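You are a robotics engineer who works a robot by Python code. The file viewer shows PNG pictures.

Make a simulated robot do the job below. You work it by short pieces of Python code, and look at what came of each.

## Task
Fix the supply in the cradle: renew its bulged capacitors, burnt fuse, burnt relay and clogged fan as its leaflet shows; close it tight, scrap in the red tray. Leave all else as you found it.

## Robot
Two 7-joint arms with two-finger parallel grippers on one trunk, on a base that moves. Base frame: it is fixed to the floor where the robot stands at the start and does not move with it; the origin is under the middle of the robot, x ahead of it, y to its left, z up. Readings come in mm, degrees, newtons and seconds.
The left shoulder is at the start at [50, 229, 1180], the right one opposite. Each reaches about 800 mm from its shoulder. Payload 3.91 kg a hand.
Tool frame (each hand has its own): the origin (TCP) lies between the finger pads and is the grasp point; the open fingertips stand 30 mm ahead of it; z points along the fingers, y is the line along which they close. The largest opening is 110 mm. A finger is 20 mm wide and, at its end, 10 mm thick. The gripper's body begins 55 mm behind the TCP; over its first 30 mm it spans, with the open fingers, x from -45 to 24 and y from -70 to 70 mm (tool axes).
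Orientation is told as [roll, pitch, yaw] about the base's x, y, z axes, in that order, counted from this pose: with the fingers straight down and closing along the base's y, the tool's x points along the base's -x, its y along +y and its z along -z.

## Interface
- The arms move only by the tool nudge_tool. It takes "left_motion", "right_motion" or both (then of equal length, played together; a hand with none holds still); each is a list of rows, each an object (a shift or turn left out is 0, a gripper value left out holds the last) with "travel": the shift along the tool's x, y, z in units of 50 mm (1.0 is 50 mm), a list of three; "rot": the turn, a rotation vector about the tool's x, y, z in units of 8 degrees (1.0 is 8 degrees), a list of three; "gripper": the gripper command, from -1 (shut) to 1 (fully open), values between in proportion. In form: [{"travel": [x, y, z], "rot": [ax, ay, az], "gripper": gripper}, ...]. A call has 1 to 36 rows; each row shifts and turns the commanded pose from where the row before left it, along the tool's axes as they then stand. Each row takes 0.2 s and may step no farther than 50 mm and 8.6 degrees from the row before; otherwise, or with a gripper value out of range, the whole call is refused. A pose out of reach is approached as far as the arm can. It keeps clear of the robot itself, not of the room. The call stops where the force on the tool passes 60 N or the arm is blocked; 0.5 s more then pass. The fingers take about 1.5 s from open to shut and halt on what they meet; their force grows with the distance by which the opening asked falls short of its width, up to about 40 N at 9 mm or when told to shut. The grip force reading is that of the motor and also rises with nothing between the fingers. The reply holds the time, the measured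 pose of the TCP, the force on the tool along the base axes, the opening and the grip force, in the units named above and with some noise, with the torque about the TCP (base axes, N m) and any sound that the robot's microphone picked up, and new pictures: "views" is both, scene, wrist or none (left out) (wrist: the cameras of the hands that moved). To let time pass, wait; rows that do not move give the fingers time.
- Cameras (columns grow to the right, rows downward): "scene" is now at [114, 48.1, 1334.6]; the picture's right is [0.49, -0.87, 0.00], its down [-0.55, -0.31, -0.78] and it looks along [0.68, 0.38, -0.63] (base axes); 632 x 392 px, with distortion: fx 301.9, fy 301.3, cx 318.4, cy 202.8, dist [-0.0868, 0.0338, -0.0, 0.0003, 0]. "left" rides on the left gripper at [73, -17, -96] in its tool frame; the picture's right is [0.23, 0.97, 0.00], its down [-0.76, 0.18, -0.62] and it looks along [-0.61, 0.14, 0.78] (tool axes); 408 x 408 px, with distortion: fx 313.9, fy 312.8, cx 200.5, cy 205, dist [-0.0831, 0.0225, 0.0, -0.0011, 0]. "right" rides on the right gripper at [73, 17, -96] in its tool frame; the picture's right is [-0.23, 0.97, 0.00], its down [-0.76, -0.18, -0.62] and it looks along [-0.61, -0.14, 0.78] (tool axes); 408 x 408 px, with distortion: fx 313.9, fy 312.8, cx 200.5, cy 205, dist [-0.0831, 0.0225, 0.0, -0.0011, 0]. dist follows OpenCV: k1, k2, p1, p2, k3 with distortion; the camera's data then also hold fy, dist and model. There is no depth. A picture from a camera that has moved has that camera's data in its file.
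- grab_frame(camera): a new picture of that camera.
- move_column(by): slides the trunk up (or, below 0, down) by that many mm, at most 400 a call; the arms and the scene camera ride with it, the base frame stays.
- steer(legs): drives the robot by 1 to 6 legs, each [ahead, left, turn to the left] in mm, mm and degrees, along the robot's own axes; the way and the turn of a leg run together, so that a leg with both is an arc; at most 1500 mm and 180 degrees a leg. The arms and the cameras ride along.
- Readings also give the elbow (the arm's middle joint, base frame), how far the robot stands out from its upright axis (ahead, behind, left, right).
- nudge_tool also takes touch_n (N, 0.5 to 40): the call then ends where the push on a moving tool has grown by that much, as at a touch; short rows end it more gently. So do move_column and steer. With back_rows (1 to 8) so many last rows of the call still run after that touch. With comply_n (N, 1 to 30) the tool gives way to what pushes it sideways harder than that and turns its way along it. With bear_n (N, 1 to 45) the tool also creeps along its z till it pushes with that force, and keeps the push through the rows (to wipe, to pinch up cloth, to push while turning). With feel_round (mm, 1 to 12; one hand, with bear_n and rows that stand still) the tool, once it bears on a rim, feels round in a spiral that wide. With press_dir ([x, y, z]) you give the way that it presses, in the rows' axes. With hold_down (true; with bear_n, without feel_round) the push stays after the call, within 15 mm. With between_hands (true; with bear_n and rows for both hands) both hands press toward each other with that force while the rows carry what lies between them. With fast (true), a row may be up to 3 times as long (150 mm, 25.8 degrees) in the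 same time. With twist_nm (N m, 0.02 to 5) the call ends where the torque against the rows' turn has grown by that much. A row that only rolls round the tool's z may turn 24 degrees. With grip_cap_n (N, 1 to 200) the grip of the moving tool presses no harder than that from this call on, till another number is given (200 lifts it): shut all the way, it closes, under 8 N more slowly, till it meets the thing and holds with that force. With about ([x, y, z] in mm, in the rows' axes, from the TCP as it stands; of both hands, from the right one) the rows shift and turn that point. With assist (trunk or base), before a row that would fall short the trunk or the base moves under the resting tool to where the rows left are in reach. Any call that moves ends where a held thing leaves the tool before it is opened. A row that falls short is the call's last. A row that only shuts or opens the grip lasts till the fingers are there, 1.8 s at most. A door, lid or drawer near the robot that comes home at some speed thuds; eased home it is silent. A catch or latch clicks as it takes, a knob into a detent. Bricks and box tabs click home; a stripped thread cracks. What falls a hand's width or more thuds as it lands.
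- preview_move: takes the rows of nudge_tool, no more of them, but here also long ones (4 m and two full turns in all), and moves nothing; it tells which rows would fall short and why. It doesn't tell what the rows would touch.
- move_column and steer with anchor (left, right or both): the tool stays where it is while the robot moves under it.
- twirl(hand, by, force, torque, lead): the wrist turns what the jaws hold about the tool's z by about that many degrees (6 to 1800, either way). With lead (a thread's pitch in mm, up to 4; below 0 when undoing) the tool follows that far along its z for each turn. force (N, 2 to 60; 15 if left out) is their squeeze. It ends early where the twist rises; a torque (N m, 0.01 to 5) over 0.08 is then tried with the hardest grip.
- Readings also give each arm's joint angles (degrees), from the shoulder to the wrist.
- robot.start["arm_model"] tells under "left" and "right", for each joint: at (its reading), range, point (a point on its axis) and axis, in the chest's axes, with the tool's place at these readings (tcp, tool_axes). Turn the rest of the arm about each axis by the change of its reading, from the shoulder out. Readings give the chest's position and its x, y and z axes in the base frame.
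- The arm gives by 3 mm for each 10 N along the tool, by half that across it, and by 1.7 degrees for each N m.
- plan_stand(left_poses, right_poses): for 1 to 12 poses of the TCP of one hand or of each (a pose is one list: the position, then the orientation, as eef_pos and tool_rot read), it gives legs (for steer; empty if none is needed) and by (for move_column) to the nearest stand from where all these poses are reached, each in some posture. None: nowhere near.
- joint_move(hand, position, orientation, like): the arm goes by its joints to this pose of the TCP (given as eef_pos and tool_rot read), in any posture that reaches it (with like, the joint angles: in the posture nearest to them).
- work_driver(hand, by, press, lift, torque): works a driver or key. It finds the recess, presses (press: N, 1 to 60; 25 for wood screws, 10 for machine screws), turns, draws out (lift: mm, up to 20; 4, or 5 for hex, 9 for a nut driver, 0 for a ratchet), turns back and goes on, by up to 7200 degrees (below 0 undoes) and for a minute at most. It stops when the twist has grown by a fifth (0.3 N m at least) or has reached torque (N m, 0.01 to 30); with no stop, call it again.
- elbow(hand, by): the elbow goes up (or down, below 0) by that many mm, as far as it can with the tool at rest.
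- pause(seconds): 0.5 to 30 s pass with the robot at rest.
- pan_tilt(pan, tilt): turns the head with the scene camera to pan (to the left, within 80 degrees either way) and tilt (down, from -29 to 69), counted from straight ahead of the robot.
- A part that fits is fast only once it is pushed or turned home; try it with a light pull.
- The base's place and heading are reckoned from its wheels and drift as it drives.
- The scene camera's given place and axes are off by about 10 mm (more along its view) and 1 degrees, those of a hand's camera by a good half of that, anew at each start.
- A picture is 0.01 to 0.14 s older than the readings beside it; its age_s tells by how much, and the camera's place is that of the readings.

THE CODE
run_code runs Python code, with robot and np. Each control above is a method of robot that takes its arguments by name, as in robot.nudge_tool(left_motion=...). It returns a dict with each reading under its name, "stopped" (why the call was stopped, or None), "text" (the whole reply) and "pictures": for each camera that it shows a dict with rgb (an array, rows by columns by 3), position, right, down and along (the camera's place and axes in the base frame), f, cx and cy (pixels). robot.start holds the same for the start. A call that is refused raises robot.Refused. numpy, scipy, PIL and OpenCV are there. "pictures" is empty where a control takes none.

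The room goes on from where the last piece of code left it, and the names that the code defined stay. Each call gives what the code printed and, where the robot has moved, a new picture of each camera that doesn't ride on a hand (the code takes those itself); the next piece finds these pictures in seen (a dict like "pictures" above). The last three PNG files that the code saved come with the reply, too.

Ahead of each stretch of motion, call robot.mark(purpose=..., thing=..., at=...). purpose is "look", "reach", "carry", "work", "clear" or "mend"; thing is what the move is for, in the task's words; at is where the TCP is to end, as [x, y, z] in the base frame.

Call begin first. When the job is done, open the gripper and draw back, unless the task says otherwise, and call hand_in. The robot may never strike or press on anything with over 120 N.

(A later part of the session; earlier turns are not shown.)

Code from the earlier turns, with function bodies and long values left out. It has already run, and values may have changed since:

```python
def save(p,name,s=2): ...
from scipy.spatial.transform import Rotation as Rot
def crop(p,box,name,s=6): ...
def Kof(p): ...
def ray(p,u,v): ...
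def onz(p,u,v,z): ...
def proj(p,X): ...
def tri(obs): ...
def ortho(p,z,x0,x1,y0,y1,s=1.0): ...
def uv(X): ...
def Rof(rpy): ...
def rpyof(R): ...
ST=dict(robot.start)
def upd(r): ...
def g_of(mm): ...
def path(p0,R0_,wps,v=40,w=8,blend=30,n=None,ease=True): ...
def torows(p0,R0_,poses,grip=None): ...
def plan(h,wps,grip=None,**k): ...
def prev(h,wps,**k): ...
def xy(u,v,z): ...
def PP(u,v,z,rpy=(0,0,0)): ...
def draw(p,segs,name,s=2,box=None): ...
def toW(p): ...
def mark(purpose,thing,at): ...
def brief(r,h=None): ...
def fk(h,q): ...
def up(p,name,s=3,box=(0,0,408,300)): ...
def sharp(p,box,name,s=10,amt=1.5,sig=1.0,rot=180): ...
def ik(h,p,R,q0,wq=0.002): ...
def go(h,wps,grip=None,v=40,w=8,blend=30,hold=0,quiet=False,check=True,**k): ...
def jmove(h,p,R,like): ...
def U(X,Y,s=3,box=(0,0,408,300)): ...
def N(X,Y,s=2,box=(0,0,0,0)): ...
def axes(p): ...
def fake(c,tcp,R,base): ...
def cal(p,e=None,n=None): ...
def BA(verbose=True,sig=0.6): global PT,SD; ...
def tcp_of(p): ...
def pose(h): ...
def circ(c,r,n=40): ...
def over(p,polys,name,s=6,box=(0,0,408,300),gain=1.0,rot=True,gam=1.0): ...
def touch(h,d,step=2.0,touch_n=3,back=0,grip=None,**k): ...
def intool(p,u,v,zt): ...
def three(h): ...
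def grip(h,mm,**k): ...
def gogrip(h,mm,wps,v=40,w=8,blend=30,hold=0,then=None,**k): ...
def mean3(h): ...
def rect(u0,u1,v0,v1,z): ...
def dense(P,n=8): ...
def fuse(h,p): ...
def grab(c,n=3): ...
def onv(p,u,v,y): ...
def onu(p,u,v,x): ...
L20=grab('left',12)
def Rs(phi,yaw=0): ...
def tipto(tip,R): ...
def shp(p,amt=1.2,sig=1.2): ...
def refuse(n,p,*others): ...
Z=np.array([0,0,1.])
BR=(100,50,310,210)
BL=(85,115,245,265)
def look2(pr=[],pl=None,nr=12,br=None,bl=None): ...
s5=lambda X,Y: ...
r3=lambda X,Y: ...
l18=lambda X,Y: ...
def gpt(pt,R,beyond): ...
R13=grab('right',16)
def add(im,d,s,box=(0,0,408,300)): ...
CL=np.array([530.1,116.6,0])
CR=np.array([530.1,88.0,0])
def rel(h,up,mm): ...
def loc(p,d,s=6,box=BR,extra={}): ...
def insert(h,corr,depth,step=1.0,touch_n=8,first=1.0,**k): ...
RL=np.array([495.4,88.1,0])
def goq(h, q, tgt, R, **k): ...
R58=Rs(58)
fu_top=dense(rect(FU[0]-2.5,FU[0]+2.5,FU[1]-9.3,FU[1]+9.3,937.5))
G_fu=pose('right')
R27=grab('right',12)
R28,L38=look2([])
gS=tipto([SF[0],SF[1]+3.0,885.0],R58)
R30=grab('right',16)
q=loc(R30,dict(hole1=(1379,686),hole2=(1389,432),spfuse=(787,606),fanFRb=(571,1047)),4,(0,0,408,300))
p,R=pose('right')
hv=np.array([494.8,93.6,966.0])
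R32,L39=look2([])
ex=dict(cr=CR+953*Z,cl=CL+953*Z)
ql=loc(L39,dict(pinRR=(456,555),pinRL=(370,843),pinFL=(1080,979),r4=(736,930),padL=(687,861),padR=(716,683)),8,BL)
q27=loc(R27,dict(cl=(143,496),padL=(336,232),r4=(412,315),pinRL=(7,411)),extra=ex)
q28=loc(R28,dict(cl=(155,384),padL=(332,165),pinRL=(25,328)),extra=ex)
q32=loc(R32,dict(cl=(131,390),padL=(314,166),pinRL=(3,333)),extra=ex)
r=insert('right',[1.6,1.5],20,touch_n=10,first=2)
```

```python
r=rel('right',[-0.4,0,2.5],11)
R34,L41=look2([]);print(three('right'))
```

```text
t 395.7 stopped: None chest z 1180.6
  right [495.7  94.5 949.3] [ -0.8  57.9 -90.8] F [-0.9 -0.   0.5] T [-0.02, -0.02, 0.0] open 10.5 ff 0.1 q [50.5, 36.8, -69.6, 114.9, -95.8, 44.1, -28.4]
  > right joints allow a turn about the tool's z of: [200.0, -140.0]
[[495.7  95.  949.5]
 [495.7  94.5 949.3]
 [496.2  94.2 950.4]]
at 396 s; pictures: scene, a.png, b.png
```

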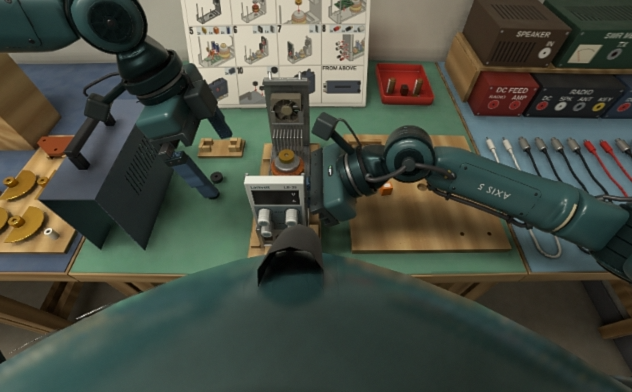

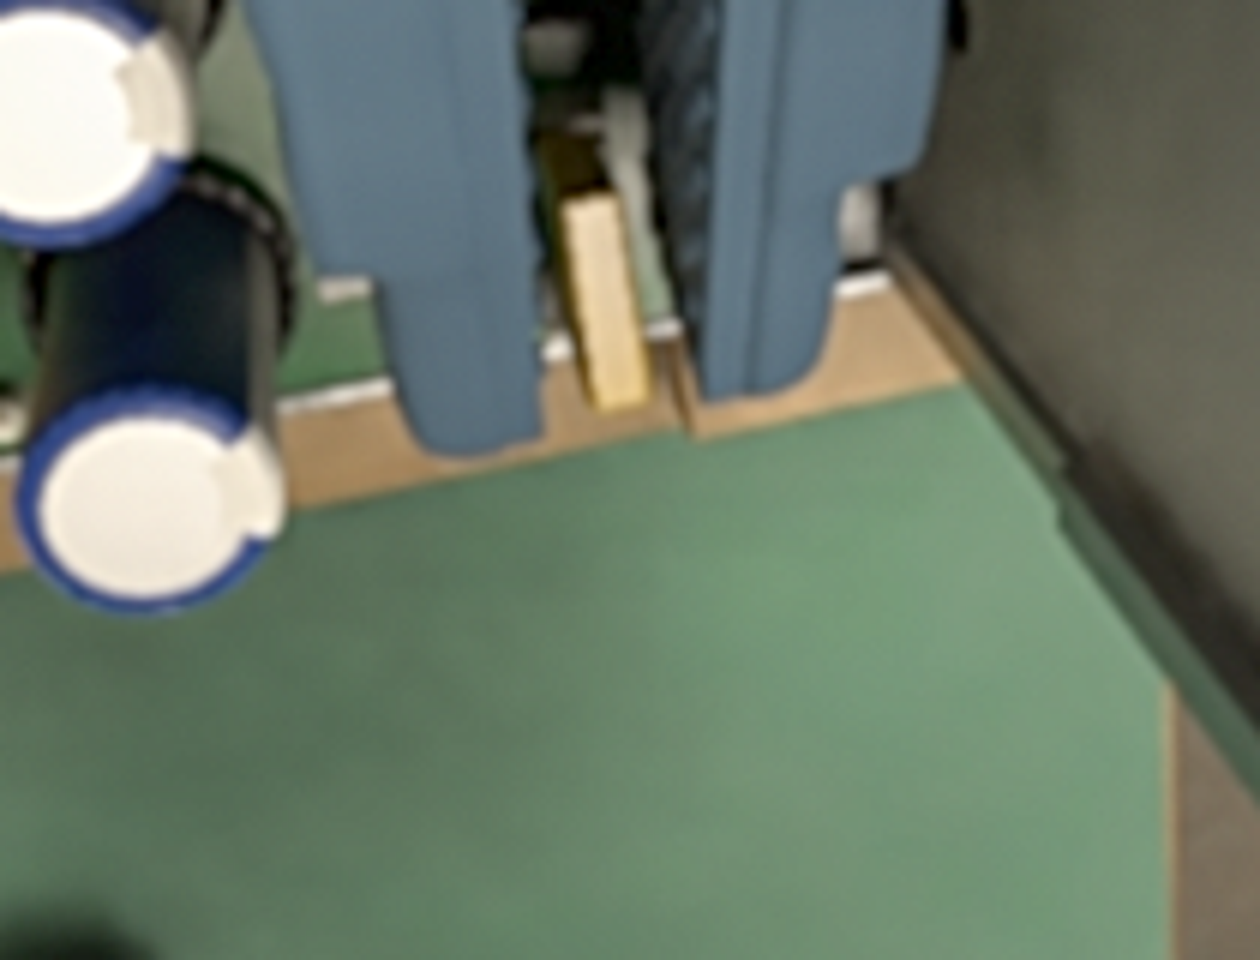

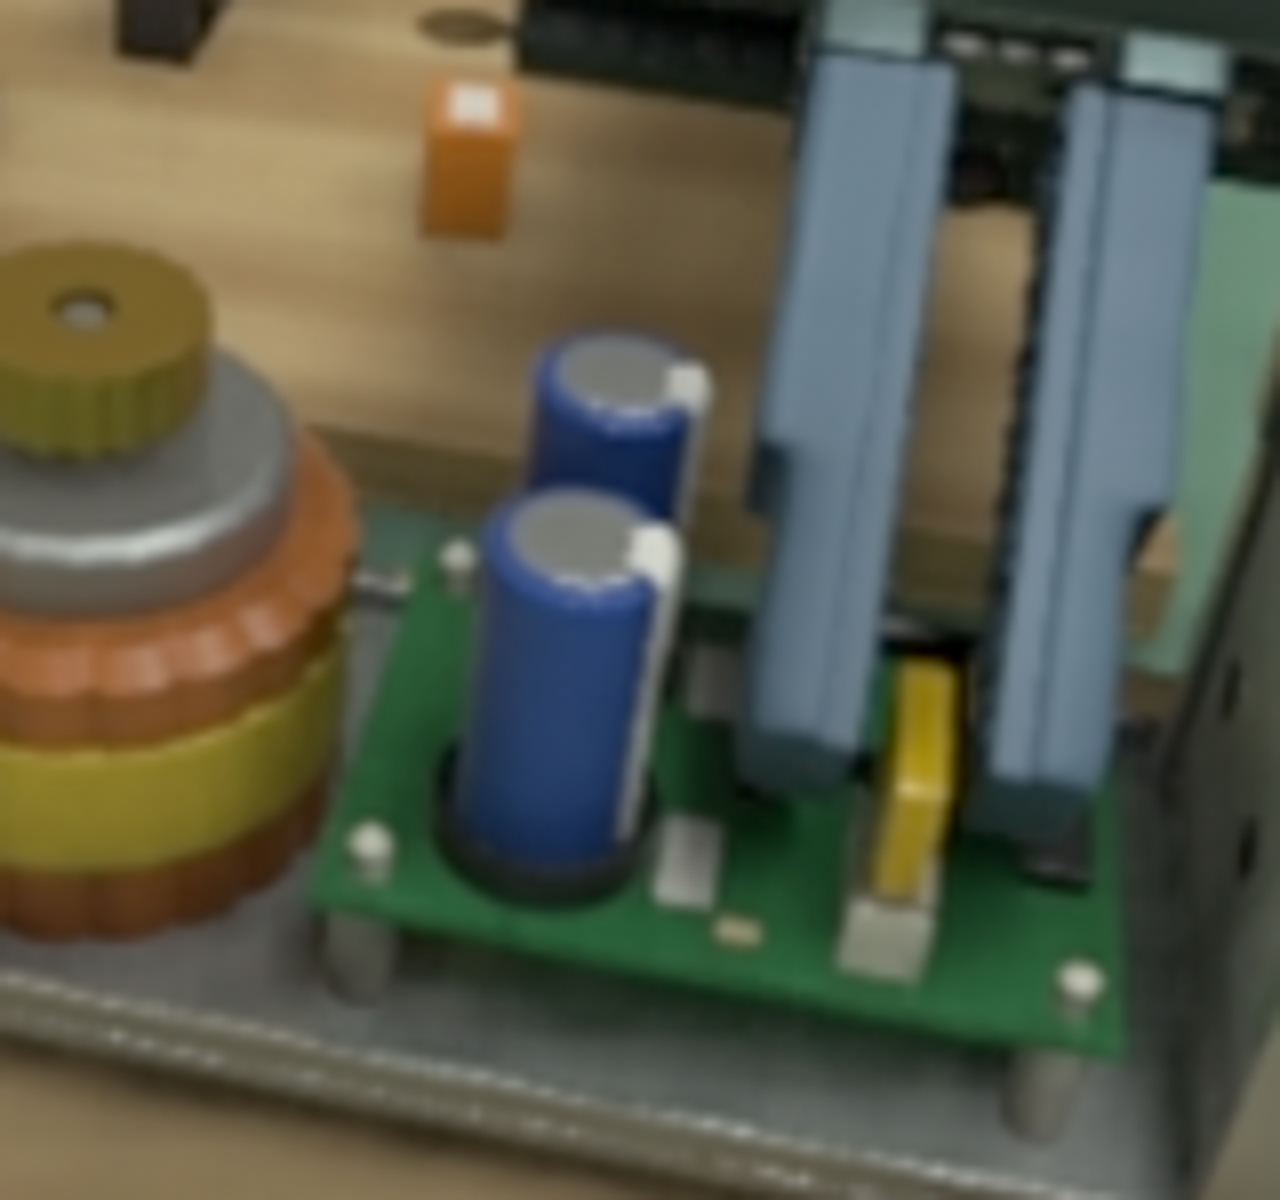

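```python
mark('mend','new fuse: press fully home',[495.3,94.5,952])
p,R=pose('right')
rows=[dict(travel=[float(x) for x in R.T@np.array([-0.6,0,4.2])/50]),dict(gripper=-1.0)]
r=upd(robot.nudge_tool(right_motion=rows));brief(r,'right')
r=touch('right',[0,0,-8],step=0.8,touch_n=11)
R35,L42=look2([]);print(three('right'))
```

```text
t 396.6 stopped: None chest z 1180.7
  right [495.8  94.4 954. ] [ -0.7  57.9 -90.6] F [-0.2 -0.3 -0.3] T [0.02, -0.04, 0.01] open 3.8 ff 40.3 q [50.9, 36.8, -69.4, 115.3, -95.8, 44.5, -27.8]
  > right joints allow a turn about the tool's z of: [200.0, -140.0]
t 399.3 stopped: stopped in row 10 (right hand): the force on the tool changed by as much as was asked; the commanded pose now lies on the row's line, as far along as the tool got chest z 1180.5
  right [495.   95.2 951.9] [ -0.2  58.  -90.2] F [-0.2 -0.2  0.9] T [0.03, -0.01, 0.02] open 3.7 ff 40.0 q [50.6, 36.9, -69.4, 115.2, -96.0, 44.2, -28.2]
  > right joints allow a turn about the tool's z of: [200.0, -140.0]
  > stopped in row 10 (right hand): the force on the tool changed by as much as was asked; the commanded pose now lies on the row's line, as far along as the tool got
[[494.8  96.6 952.3]
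 [495.   95.2 951.9]
 [496.3  93.9 952.5]]
at 399 s; pictures: scene, a.png, b.png
```

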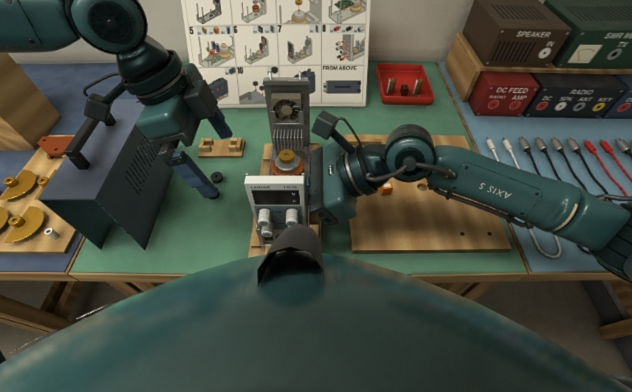

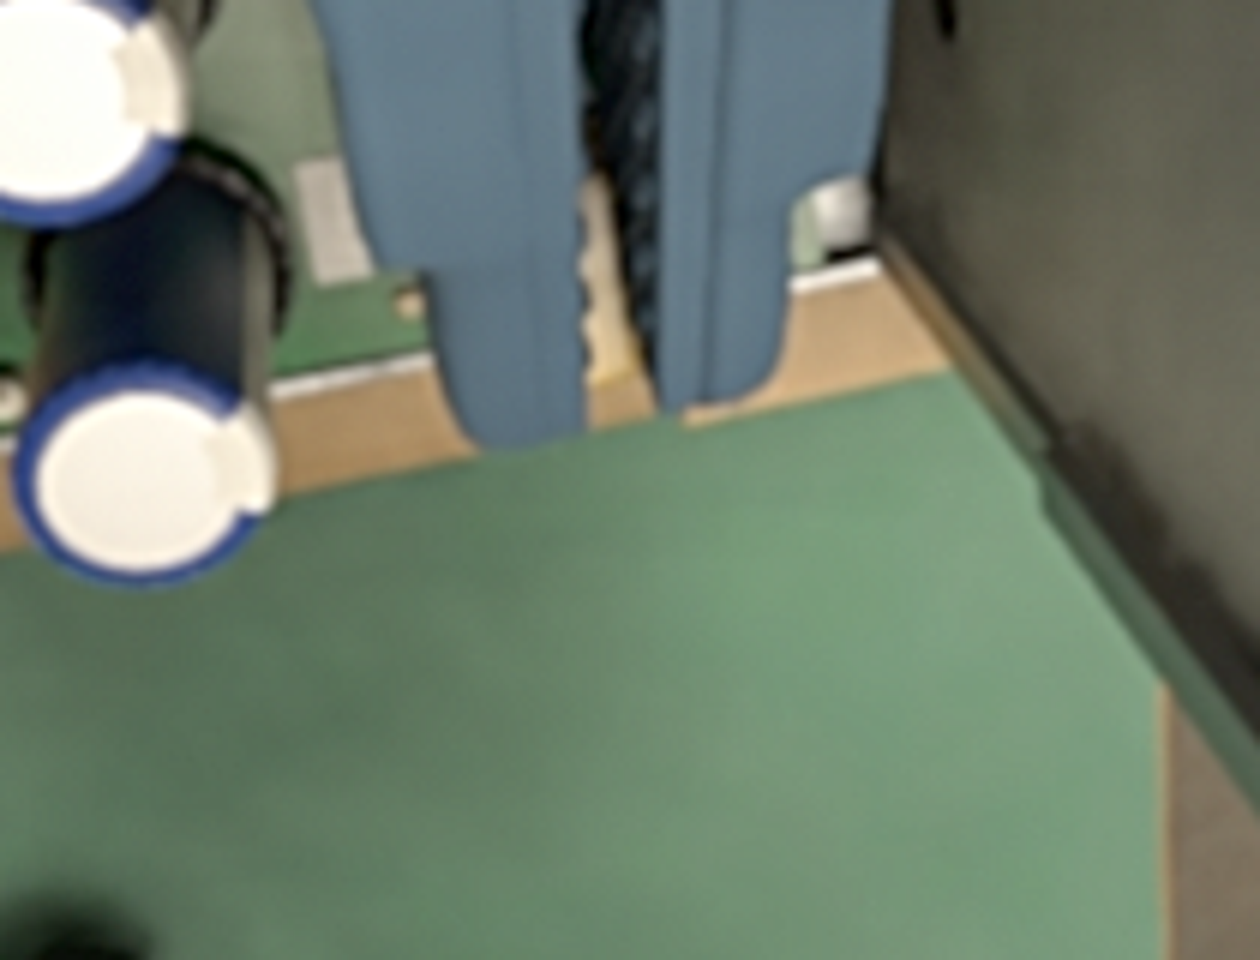

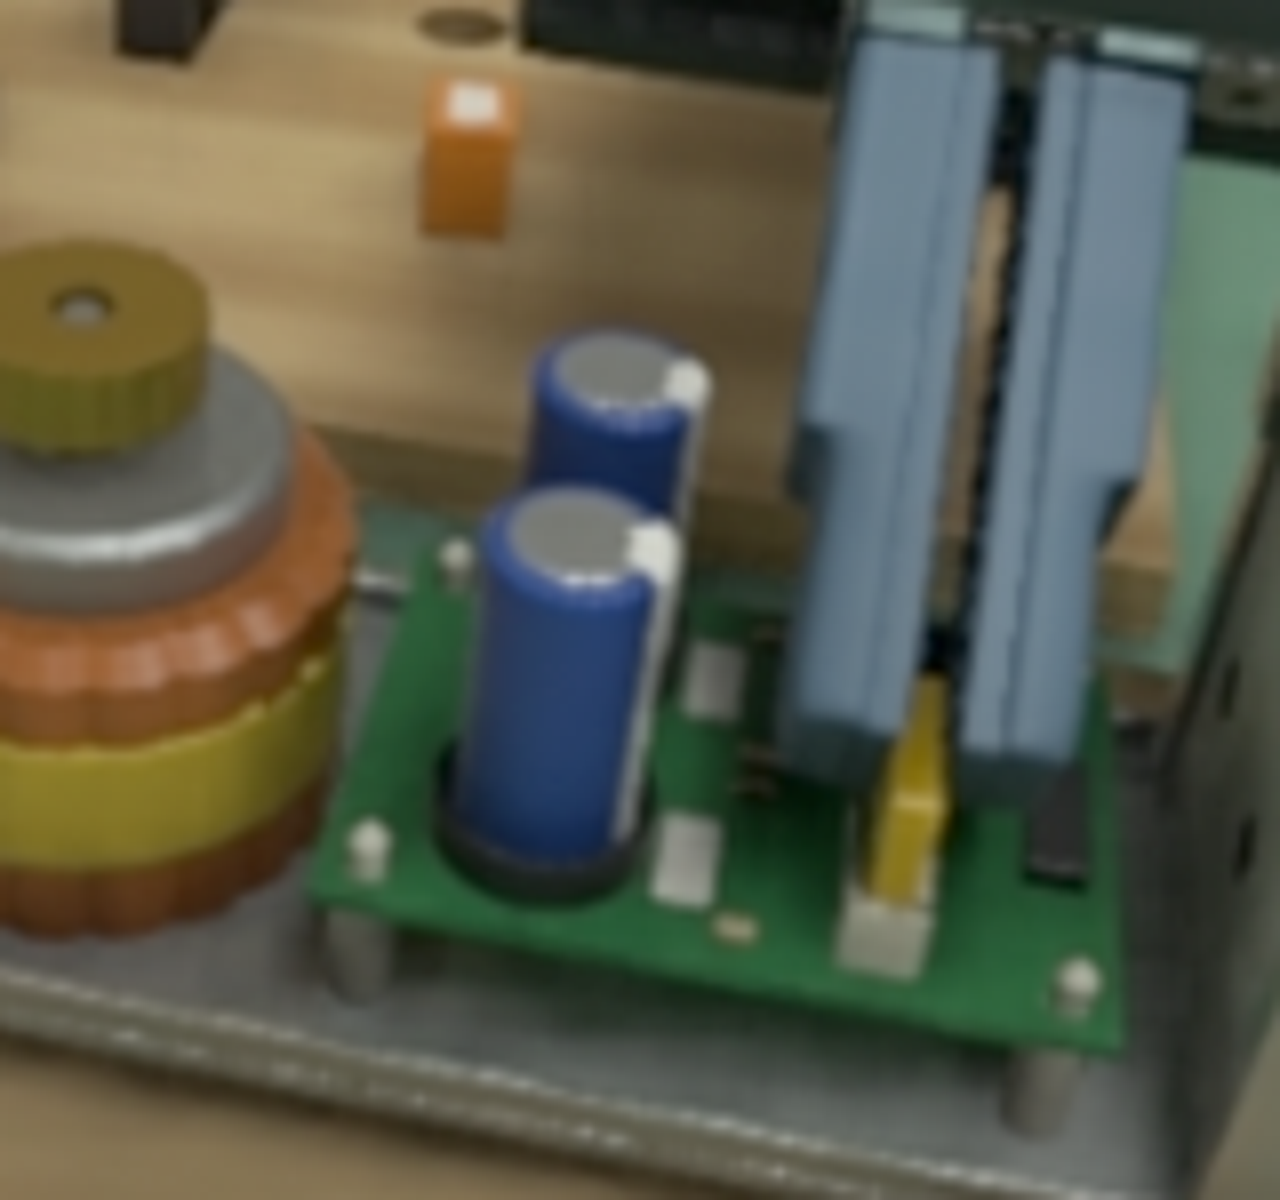

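```python
c=np.array([onz(cal(R13),*U(*x,4),895.3) for x in [(884,1093),(952,1070),(972,1127),(905,1152)]]);print(c,c.mean(0))
a1=np.degrees(np.arctan2(*((c[0]-c[1]+c[3]-c[2])[[1,0]])));a2=np.degrees(np.arctan2(*((c[3]-c[0]+c[2]-c[1])[[1,0]])))-90;print(a1,a2)
ya=(a1+a2)/2
SR=np.array([570.0,-77.6,0]);Rr=Rs(50,ya)
gSR=gpt(SR+893.4*Z,Rr,7)
mark('clear','new fuse in its holder',[495,65,975])
grip('right',11)
p,R=pose('right')
mark('reach','new relay',gSR)
rows=plan('right',[(p+[0,-25,24],R58),([505,-20,1000],Rs(56,0)),(gSR-25*Rr[:,2]+[0,0,45],Rr),(gSR-25*Rr[:,2]+[0,0,6],Rr)],blend=30,v=34)
rows[3]['gripper']=g_of(25)
t=robot.preview_move(right_motion=rows)['text'];assert 'every row is in reach' in t,t
r=upd(robot.nudge_tool(right_motion=rows));brief(r,'right')
def rbox(c,a,hu,hv,z):
    Rz=Rot.from_euler('z',a,degrees=True).as_matrix();return dense(np.array([c[0],c[1],z])+np.array([[-hu,-hv,0],[hu,-hv,0],[hu,hv,0],[-hu,hv,0],[-hu,-hv,0]])@Rz.T)
R36,L43=look2([rbox(SR,ya,7.5,9.5,895.5)],[fu_top]);print(three('right'))
```

```text
[[578.  -86.8 895.3]
 [564.5 -88.4 895.3]
 [561.6 -69.7 895.3]
 [575.5 -67.4 895.3]] [569.9 -78.1 895.3]
7.892482881953597 8.17021449093707
t 402.4 stopped: None chest z 1180.7
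  right [ 575.8 -113.1  930.4] [ -0.4  50.3 -82.1] F [-0.7 -0.1 -0.3] T [0.0, 0.01, -0.02] open 24.8 ff 0.1 q [49.9, 52.6, -57.2, 92.8, -65.5, 71.2, -73.0]
  > right joints allow a turn about the tool's z of: [280.0, -100.0]
[[ 575.4 -112.4  929.8]
 [ 575.8 -113.1  930.4]
 [ 576.1 -113.4  931.1]]
at 402 s; pictures: scene, a.png, b.png
```

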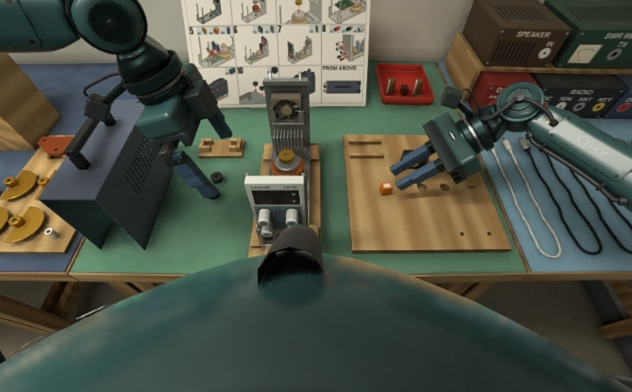

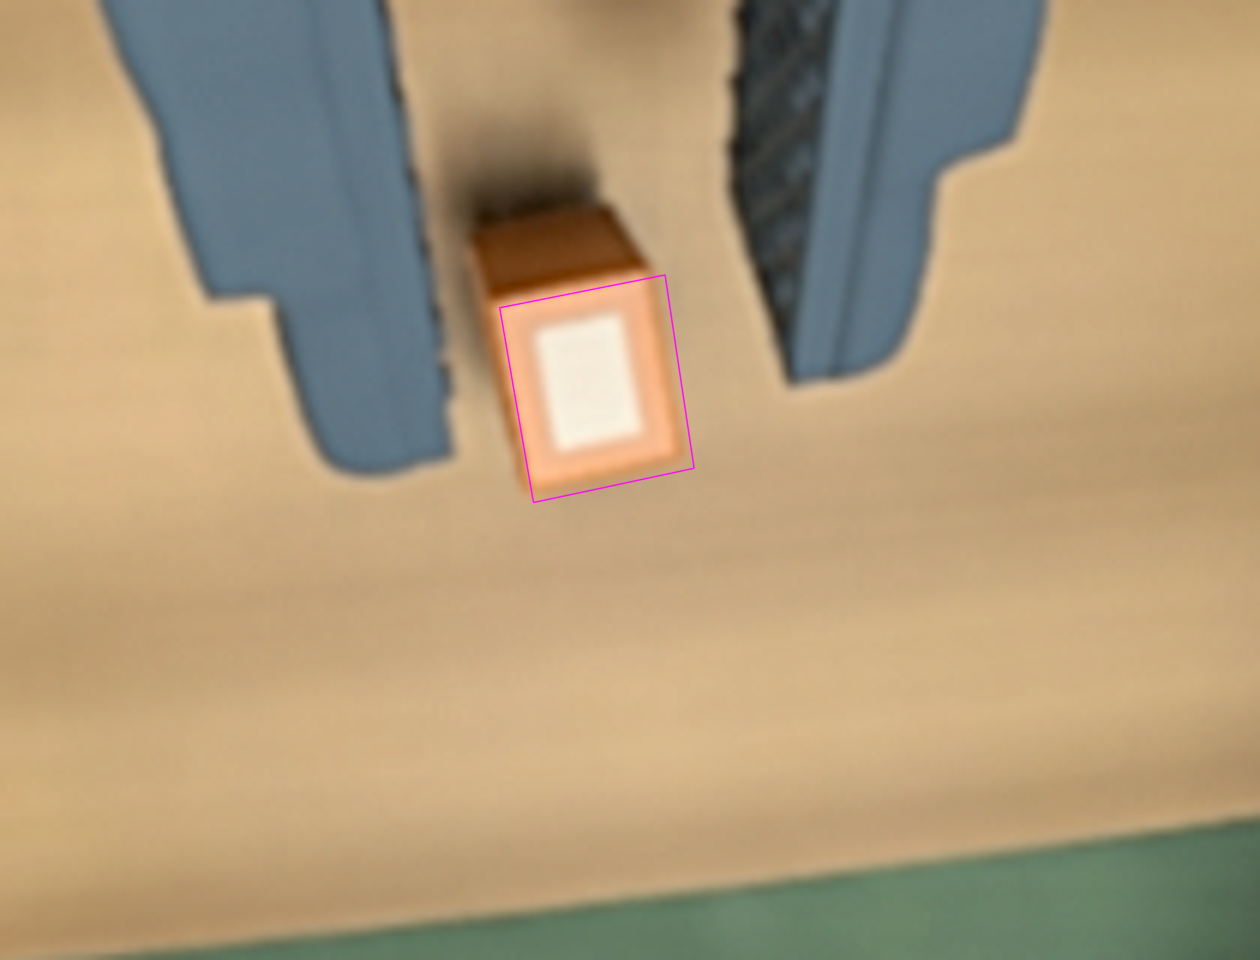

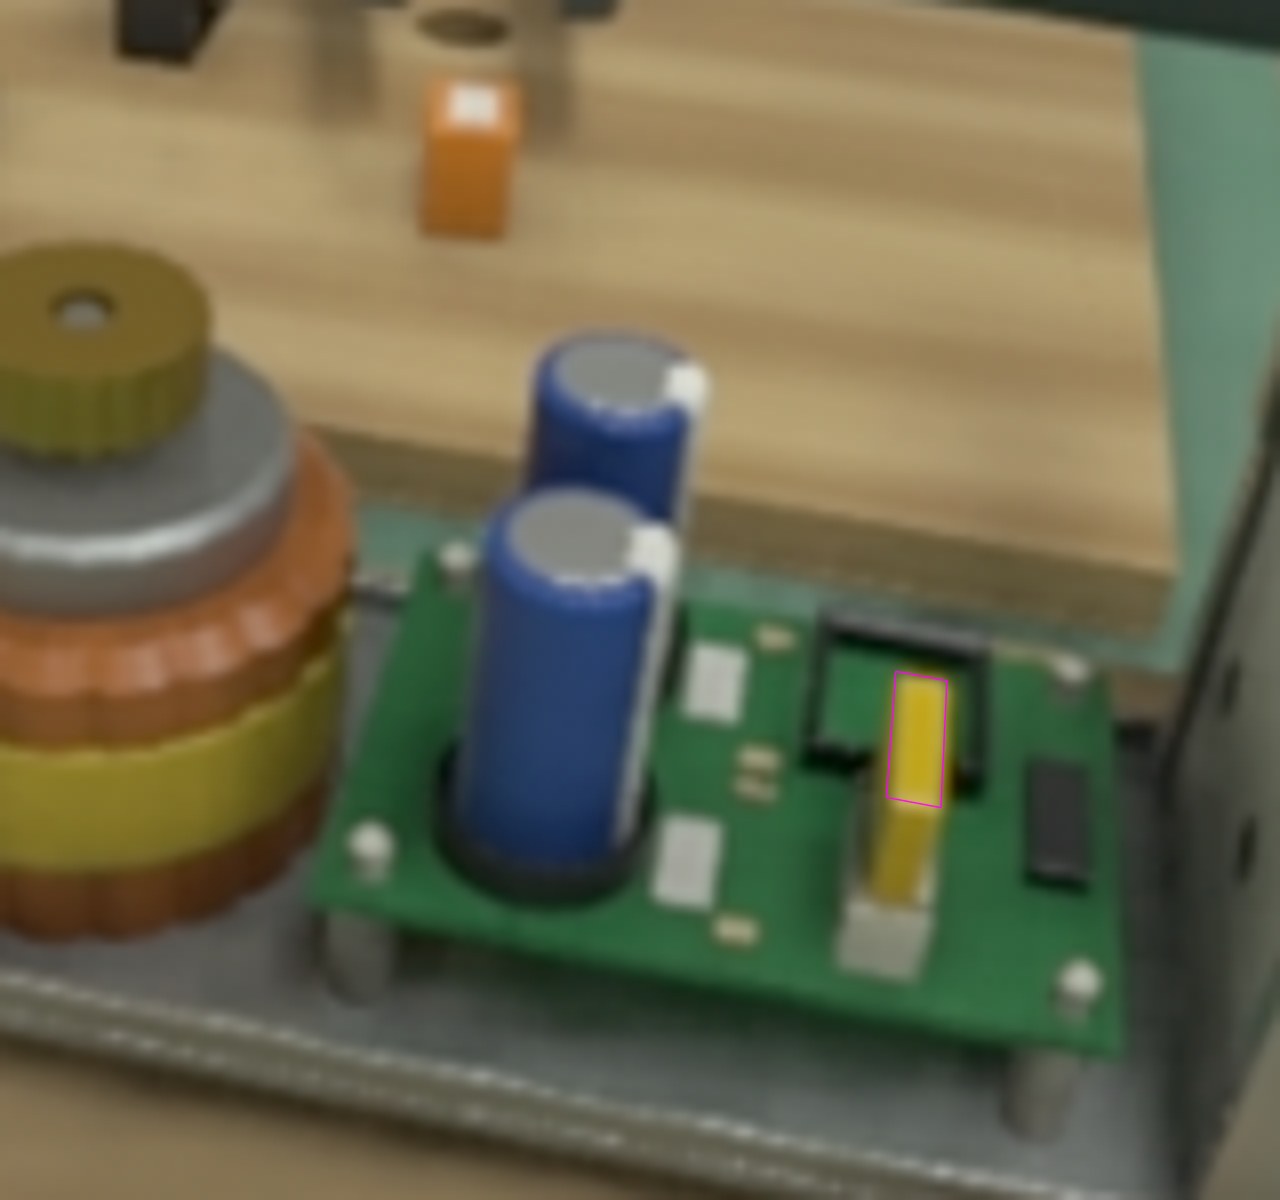

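```python
Rr=Rs(44,ya);R44=Rs(44)
SR=onz(cal(R36),*U(588,382,6,BR),895.6);SR[2]=0;print(SR)
gSR=gpt(SR+893.8*Z,Rr,7)
r=go('right',[(gSR,Rr)],v=5,touch_n=4)
assert r['stopped'] is None
r=grip('right',0,grip_cap_n=35);brief(r,'right')
assert 13<ST['right_opening']<16
R37=grab('right',12);over(shp(R37),[rbox(SR,ya,7.5,9.5,895.5)],'c.png',6,BR,gam=0.8)
tRel=gpt(RL+935.9*Z,R44,7)
mark('carry','new relay to its socket',tRel)
p,R=pose('right');hv=tRel+[-0.6,0,10]
r=go('right',[(p+[0,0,62],Rr),([505,0,995],R44),(hv+[0,-12,10],R44),(hv,R44)],blend=30,v=32)
R38,L44=look2([rbox(RL,0,7.5,9.5,920),[PT['pinFL']],[PT['r4']]]);print(three('right'),tRel)
```

```text
[571.  -78.4   0. ]
t 404.2 stopped: None chest z 1180.7
  right [572.9 -95.  910.9] [  0.1  43.6 -81.8] F [-0.2  0.7  1.2] T [0.01, 0.02, 0.01] open 24.8 ff 0.1 q [51.7, 50.4, -61.0, 95.4, -74.1, 69.3, -66.8]
  > right joints allow a turn about the tool's z of: [280.0, -100.0]
t 405.2 stopped: None chest z 1180.7
  right [573.  -95.  910.8] [  0.   43.6 -81.8] F [-0.5 -0.   0.4] T [0.02, -0.01, 0.04] open 13.8 ff 31.0 q [51.7, 50.4, -61.0, 95.4, -74.1, 69.3, -66.7]
  > left_mean force: [-0.09, 0.27, -0.09]
  > right_mean force: [-0.07, -0.05, -0.16]
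  > right joints allow a turn about the tool's z of: [280.0, -100.0]
t 407.6 stopped: None chest z 1179.0
  right [494.9  73.  962.8] [  0.1  44.  -90. ] F [ 0.1 -0.3  0.5] T [-0.01, -0.02, -0.03] open 13.8 ff 30.0 q [58.6, 36.5, -70.3, 118.1, -100.3, 58.7, -17.1]
  > right joints allow a turn about the tool's z of: [210.0, -150.0]
[[495.3  72.8 962.8]
 [494.9  73.  962.8]
 [494.1  73.5 963.1]] [495.4  72.1 952.4]
at 408 s; pictures: scene, c.png, a.png, b.png
```

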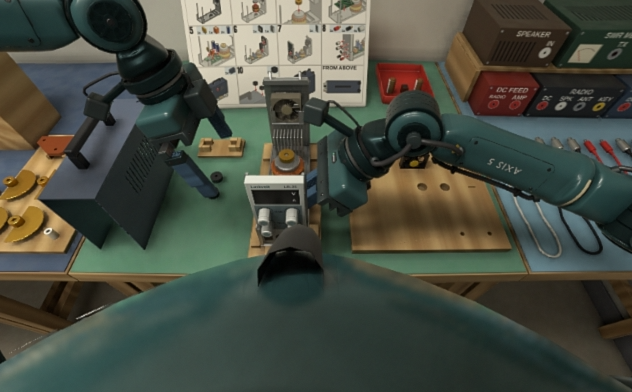

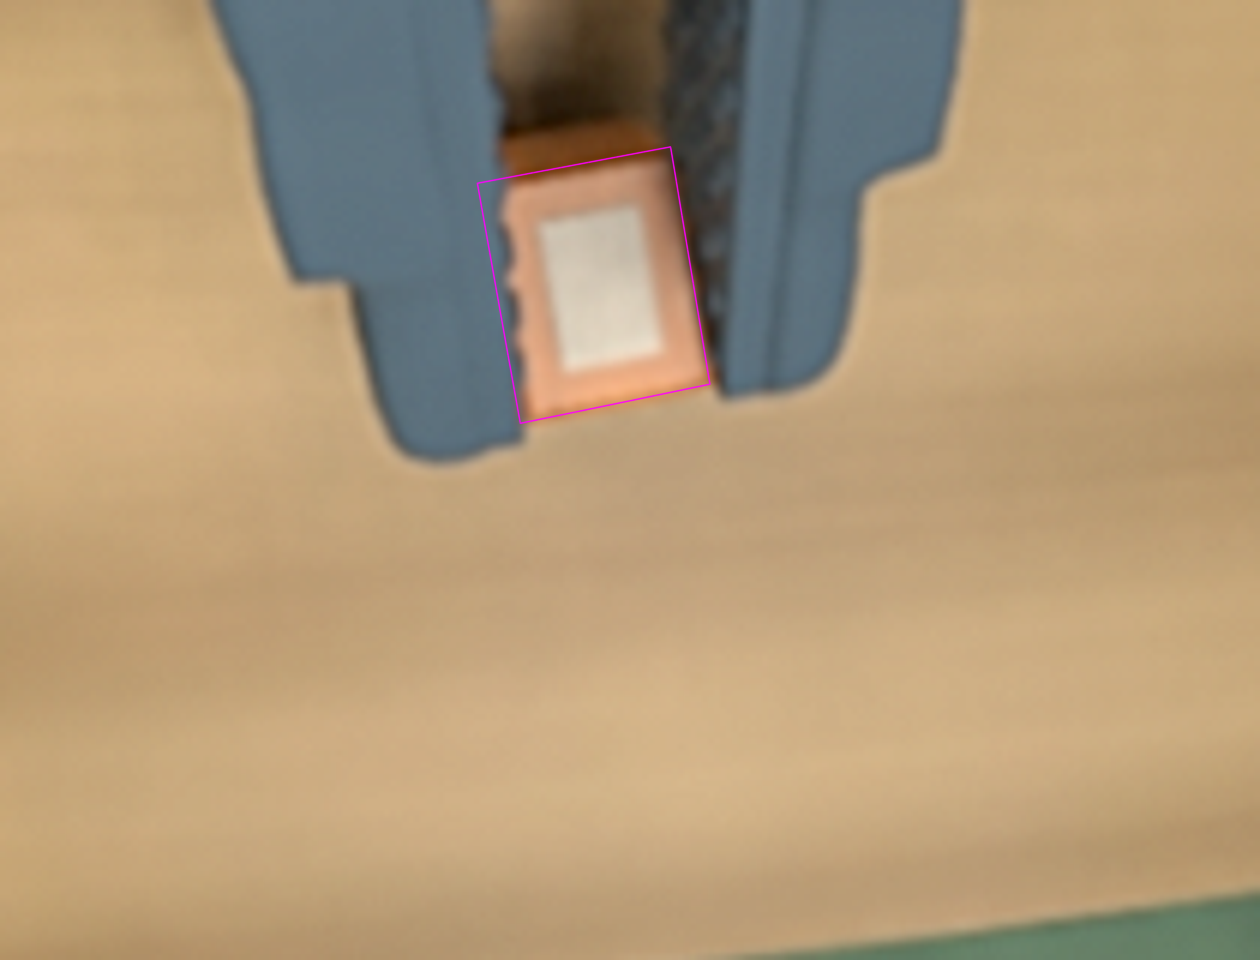

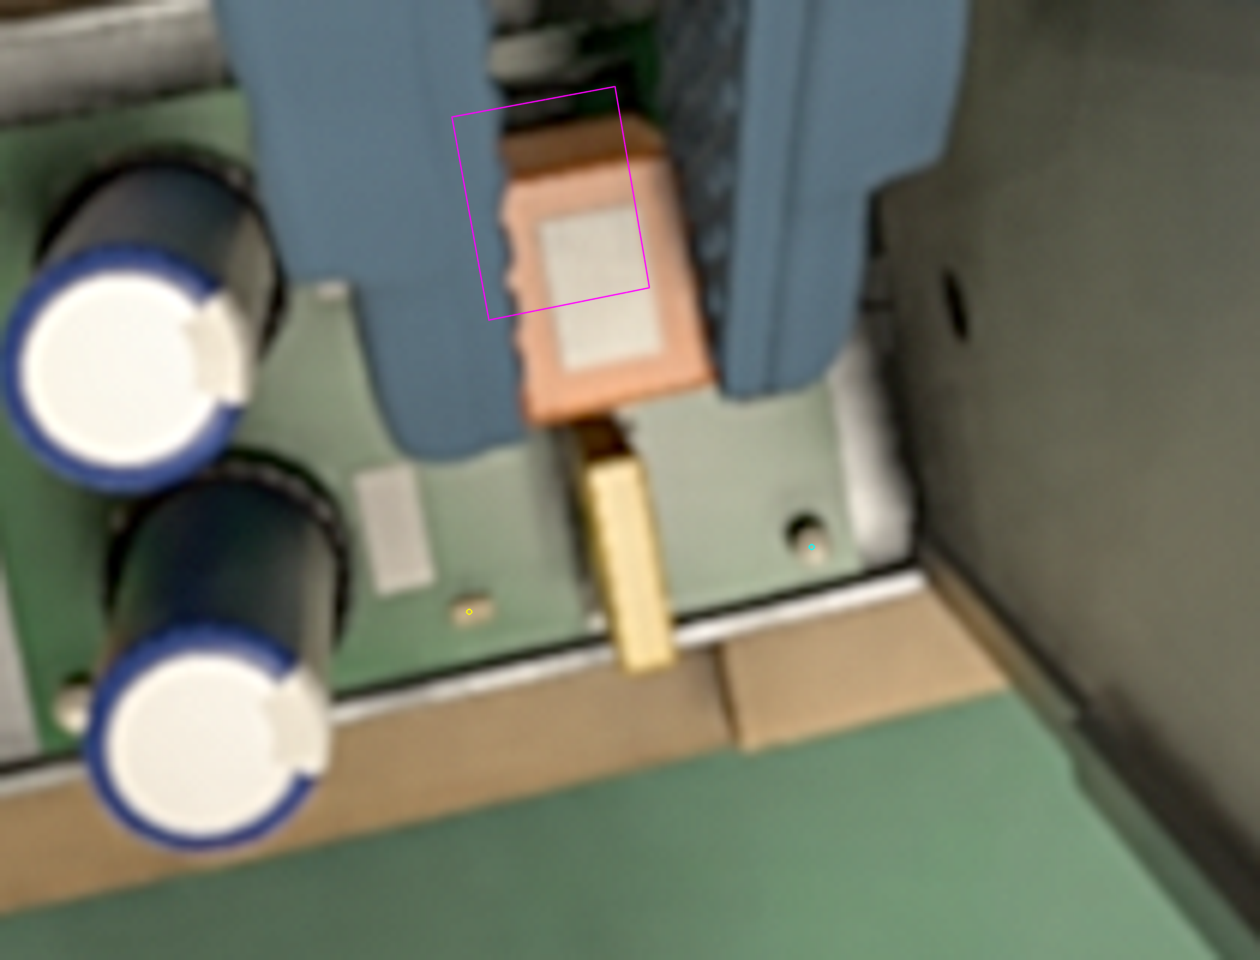

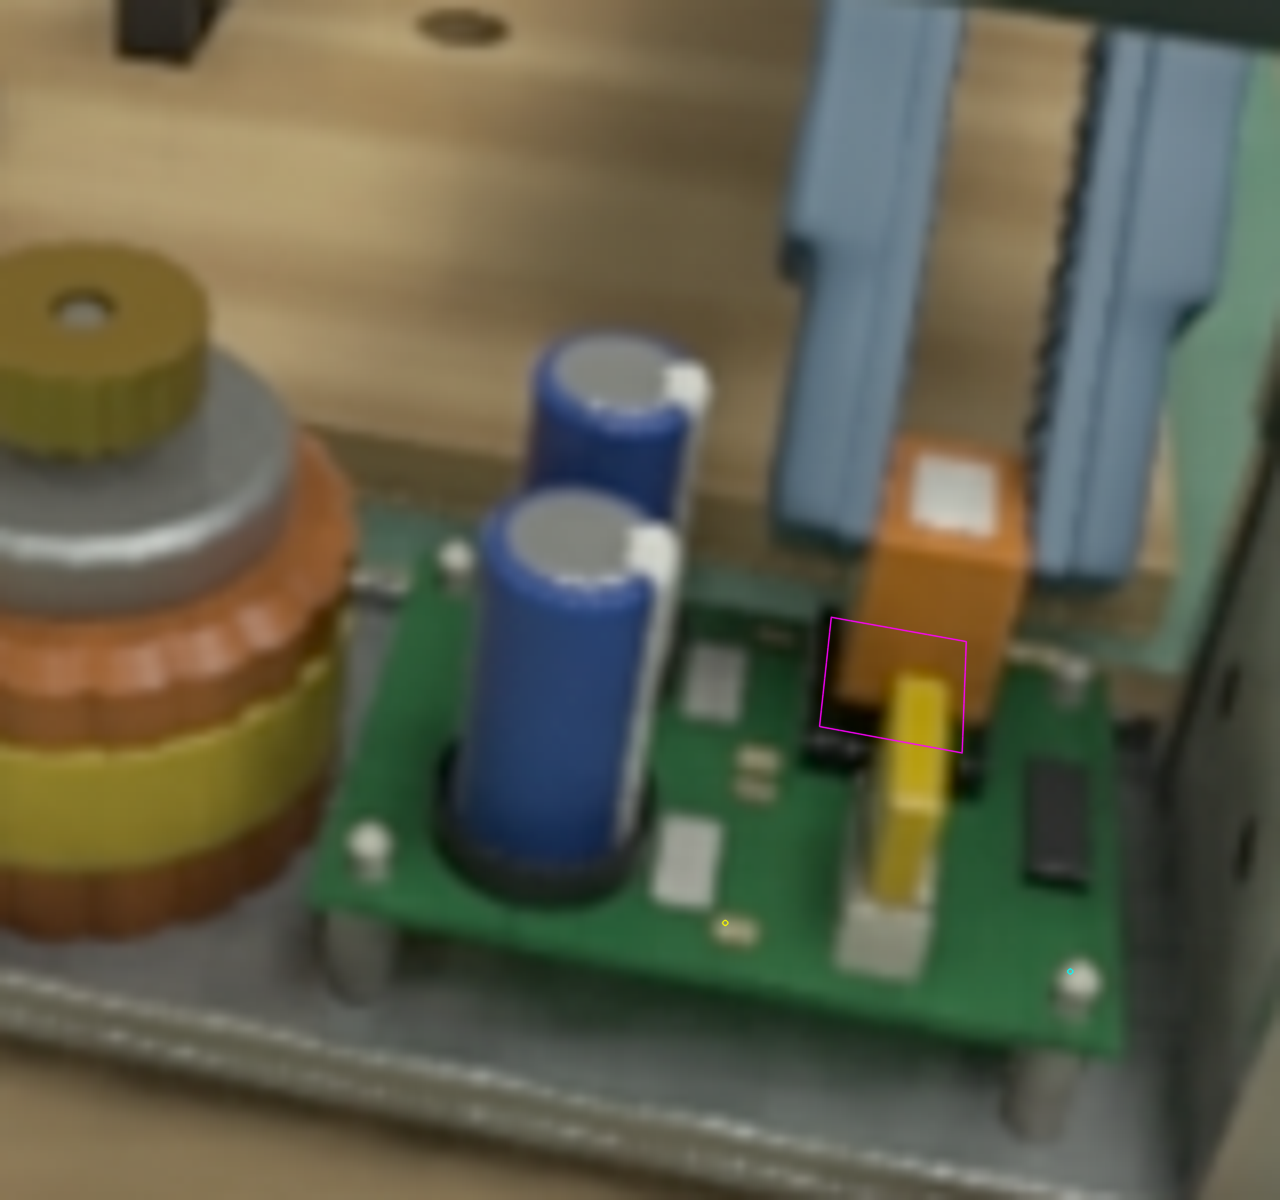

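```python
q=loc(R38,dict(pinFL=(811,547),r4=(471,610),padL=(395,528),cr=(123,367),cl=(202,744)),extra=ex)
X,e=tri([(cal(ql),*U(955,494,8,BL)),(cal(q),*U(601,288,6,BR))]);print(X,e,PT['relay'])
corr=(PT['relay']-X)[:2];assert np.abs(corr).max()<3
mark('work','new relay: press into its socket',tRel)
r=insert('right',corr,X[2]-937.7+7,touch_n=11)
R39,L45=look2([]);print(three('right'))
```

```text
loc [494.9  73.4 961.9] [-0.04, 0.4, -0.81, -0.01, -0.03, 0.0] [[-0.3, 0.1], [0.4, -0.2], [0.4, -0.1], [-0.1, -0.3], [-0.2, 0.5]]
[495.2  90.2 947.9] [array([-0.2, -0. ]), array([ 0.3, -0. ])] [495.4  88.  937.7]
t 411.5 stopped: stopped in row 17 (right hand): the force on the tool changed by as much as was asked; the commanded pose now lies on the row's line, as far along as the tool got chest z 1178.8
  right [495.4  71.4 952.5] [  0.1  43.8 -90.1] F [0.  0.7 0.9] T [-0.05, 0.07, 0.01] open 13.8 ff 30.3 q [57.5, 36.8, -70.8, 117.6, -101.0, 58.0, -18.1]
  > right joints allow a turn about the tool's z of: [210.0, -150.0]
  > heard: snap
  > stopped in row 17 (right hand): the force on the tool changed by as much as was asked; the commanded pose now lies on the row's line, as far along as the tool got
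[[496.   72.5 953.6]
 [495.4  71.4 952.5]
 [494.5  71.6 952.7]]
at 412 s; pictures: scene, a.png, b.png
```

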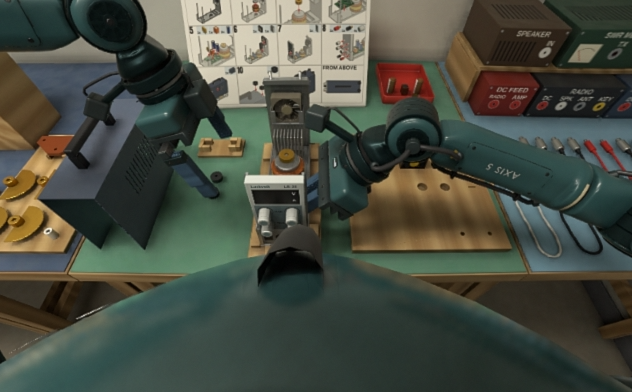

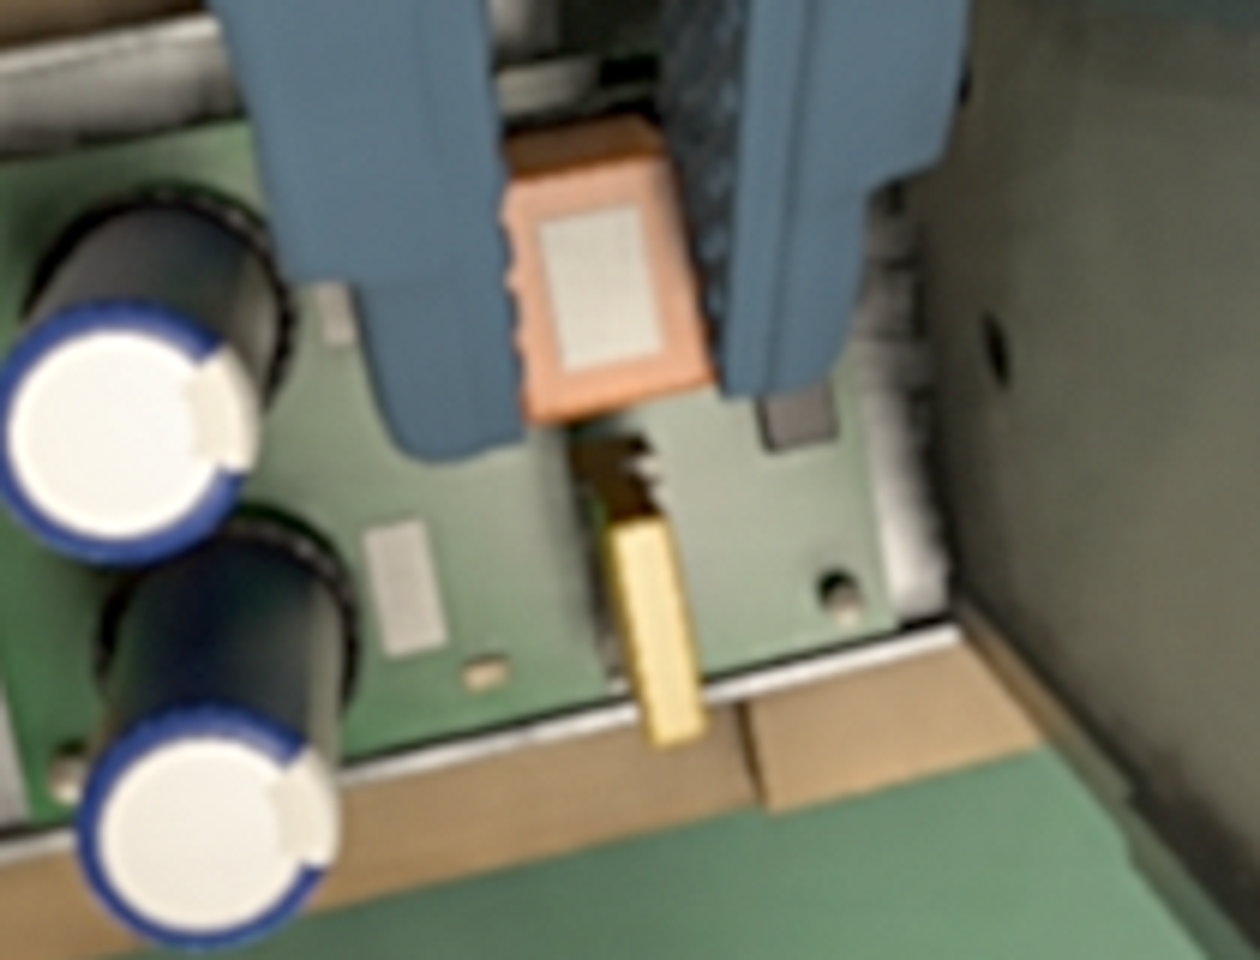

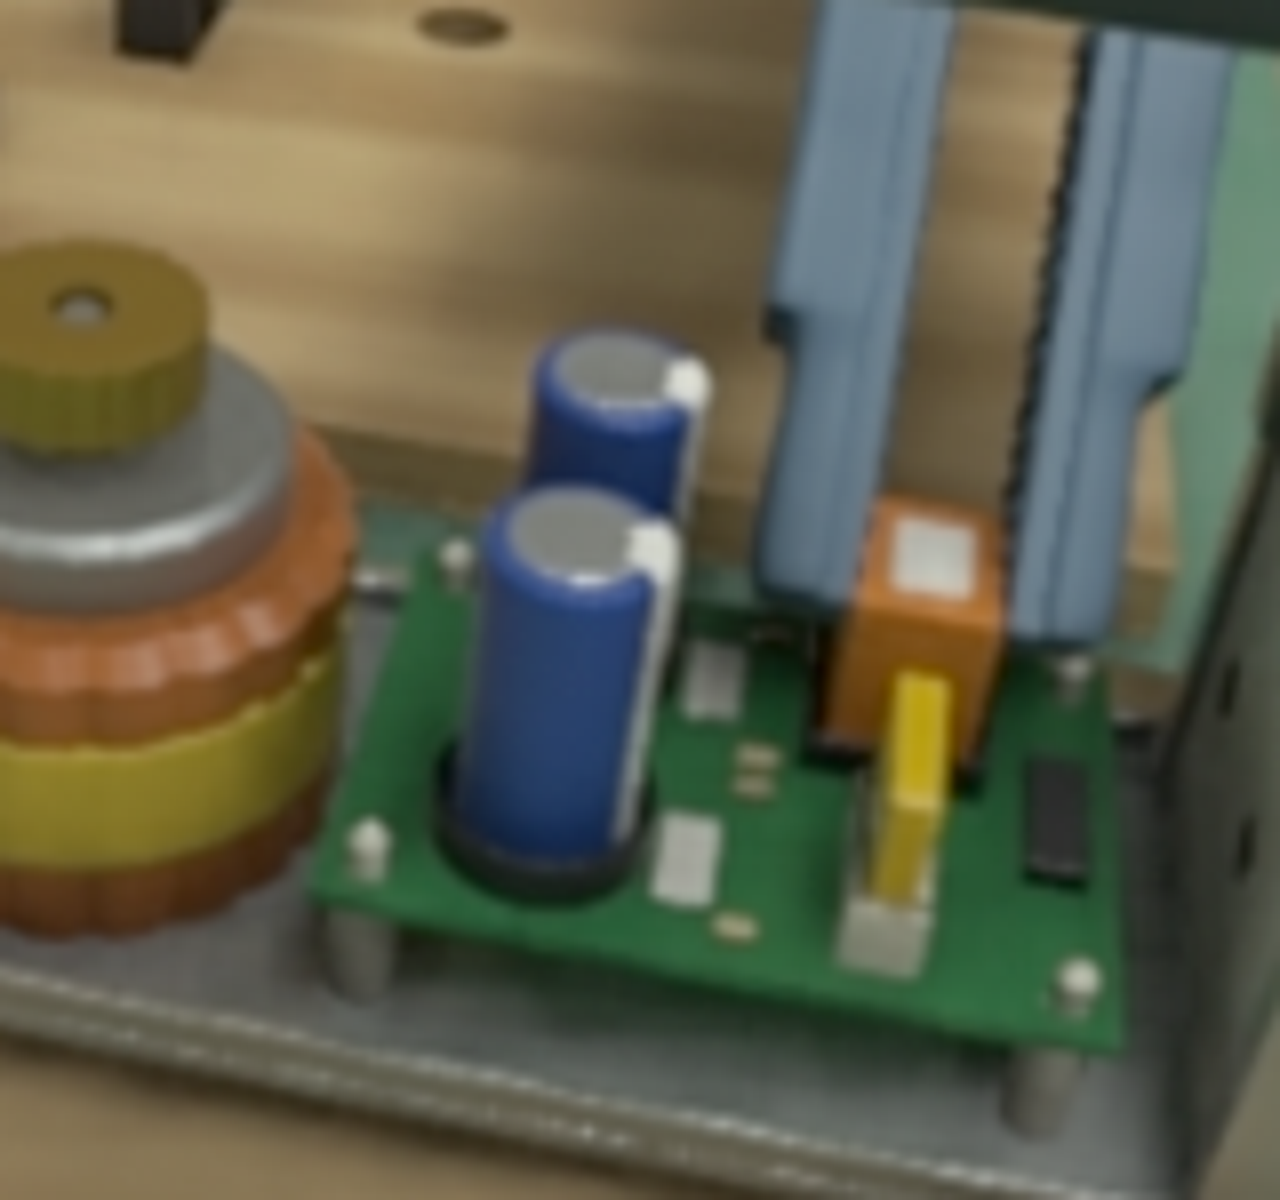

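```python
S7=grab('scene',16)
bf=(255,65,320,135)
over(shp(S7),[],'a.png',16,bf,gam=0.7)
bl2=(270,225,350,300)
over(shp(L20),[],'b.png',12,bl2,gam=0.7)
over(shp(R13),[],'c.png',8,(240,0,330,125),gam=0.55)
```

```text
at 412 s; pictures: a.png, b.png, c.png
```

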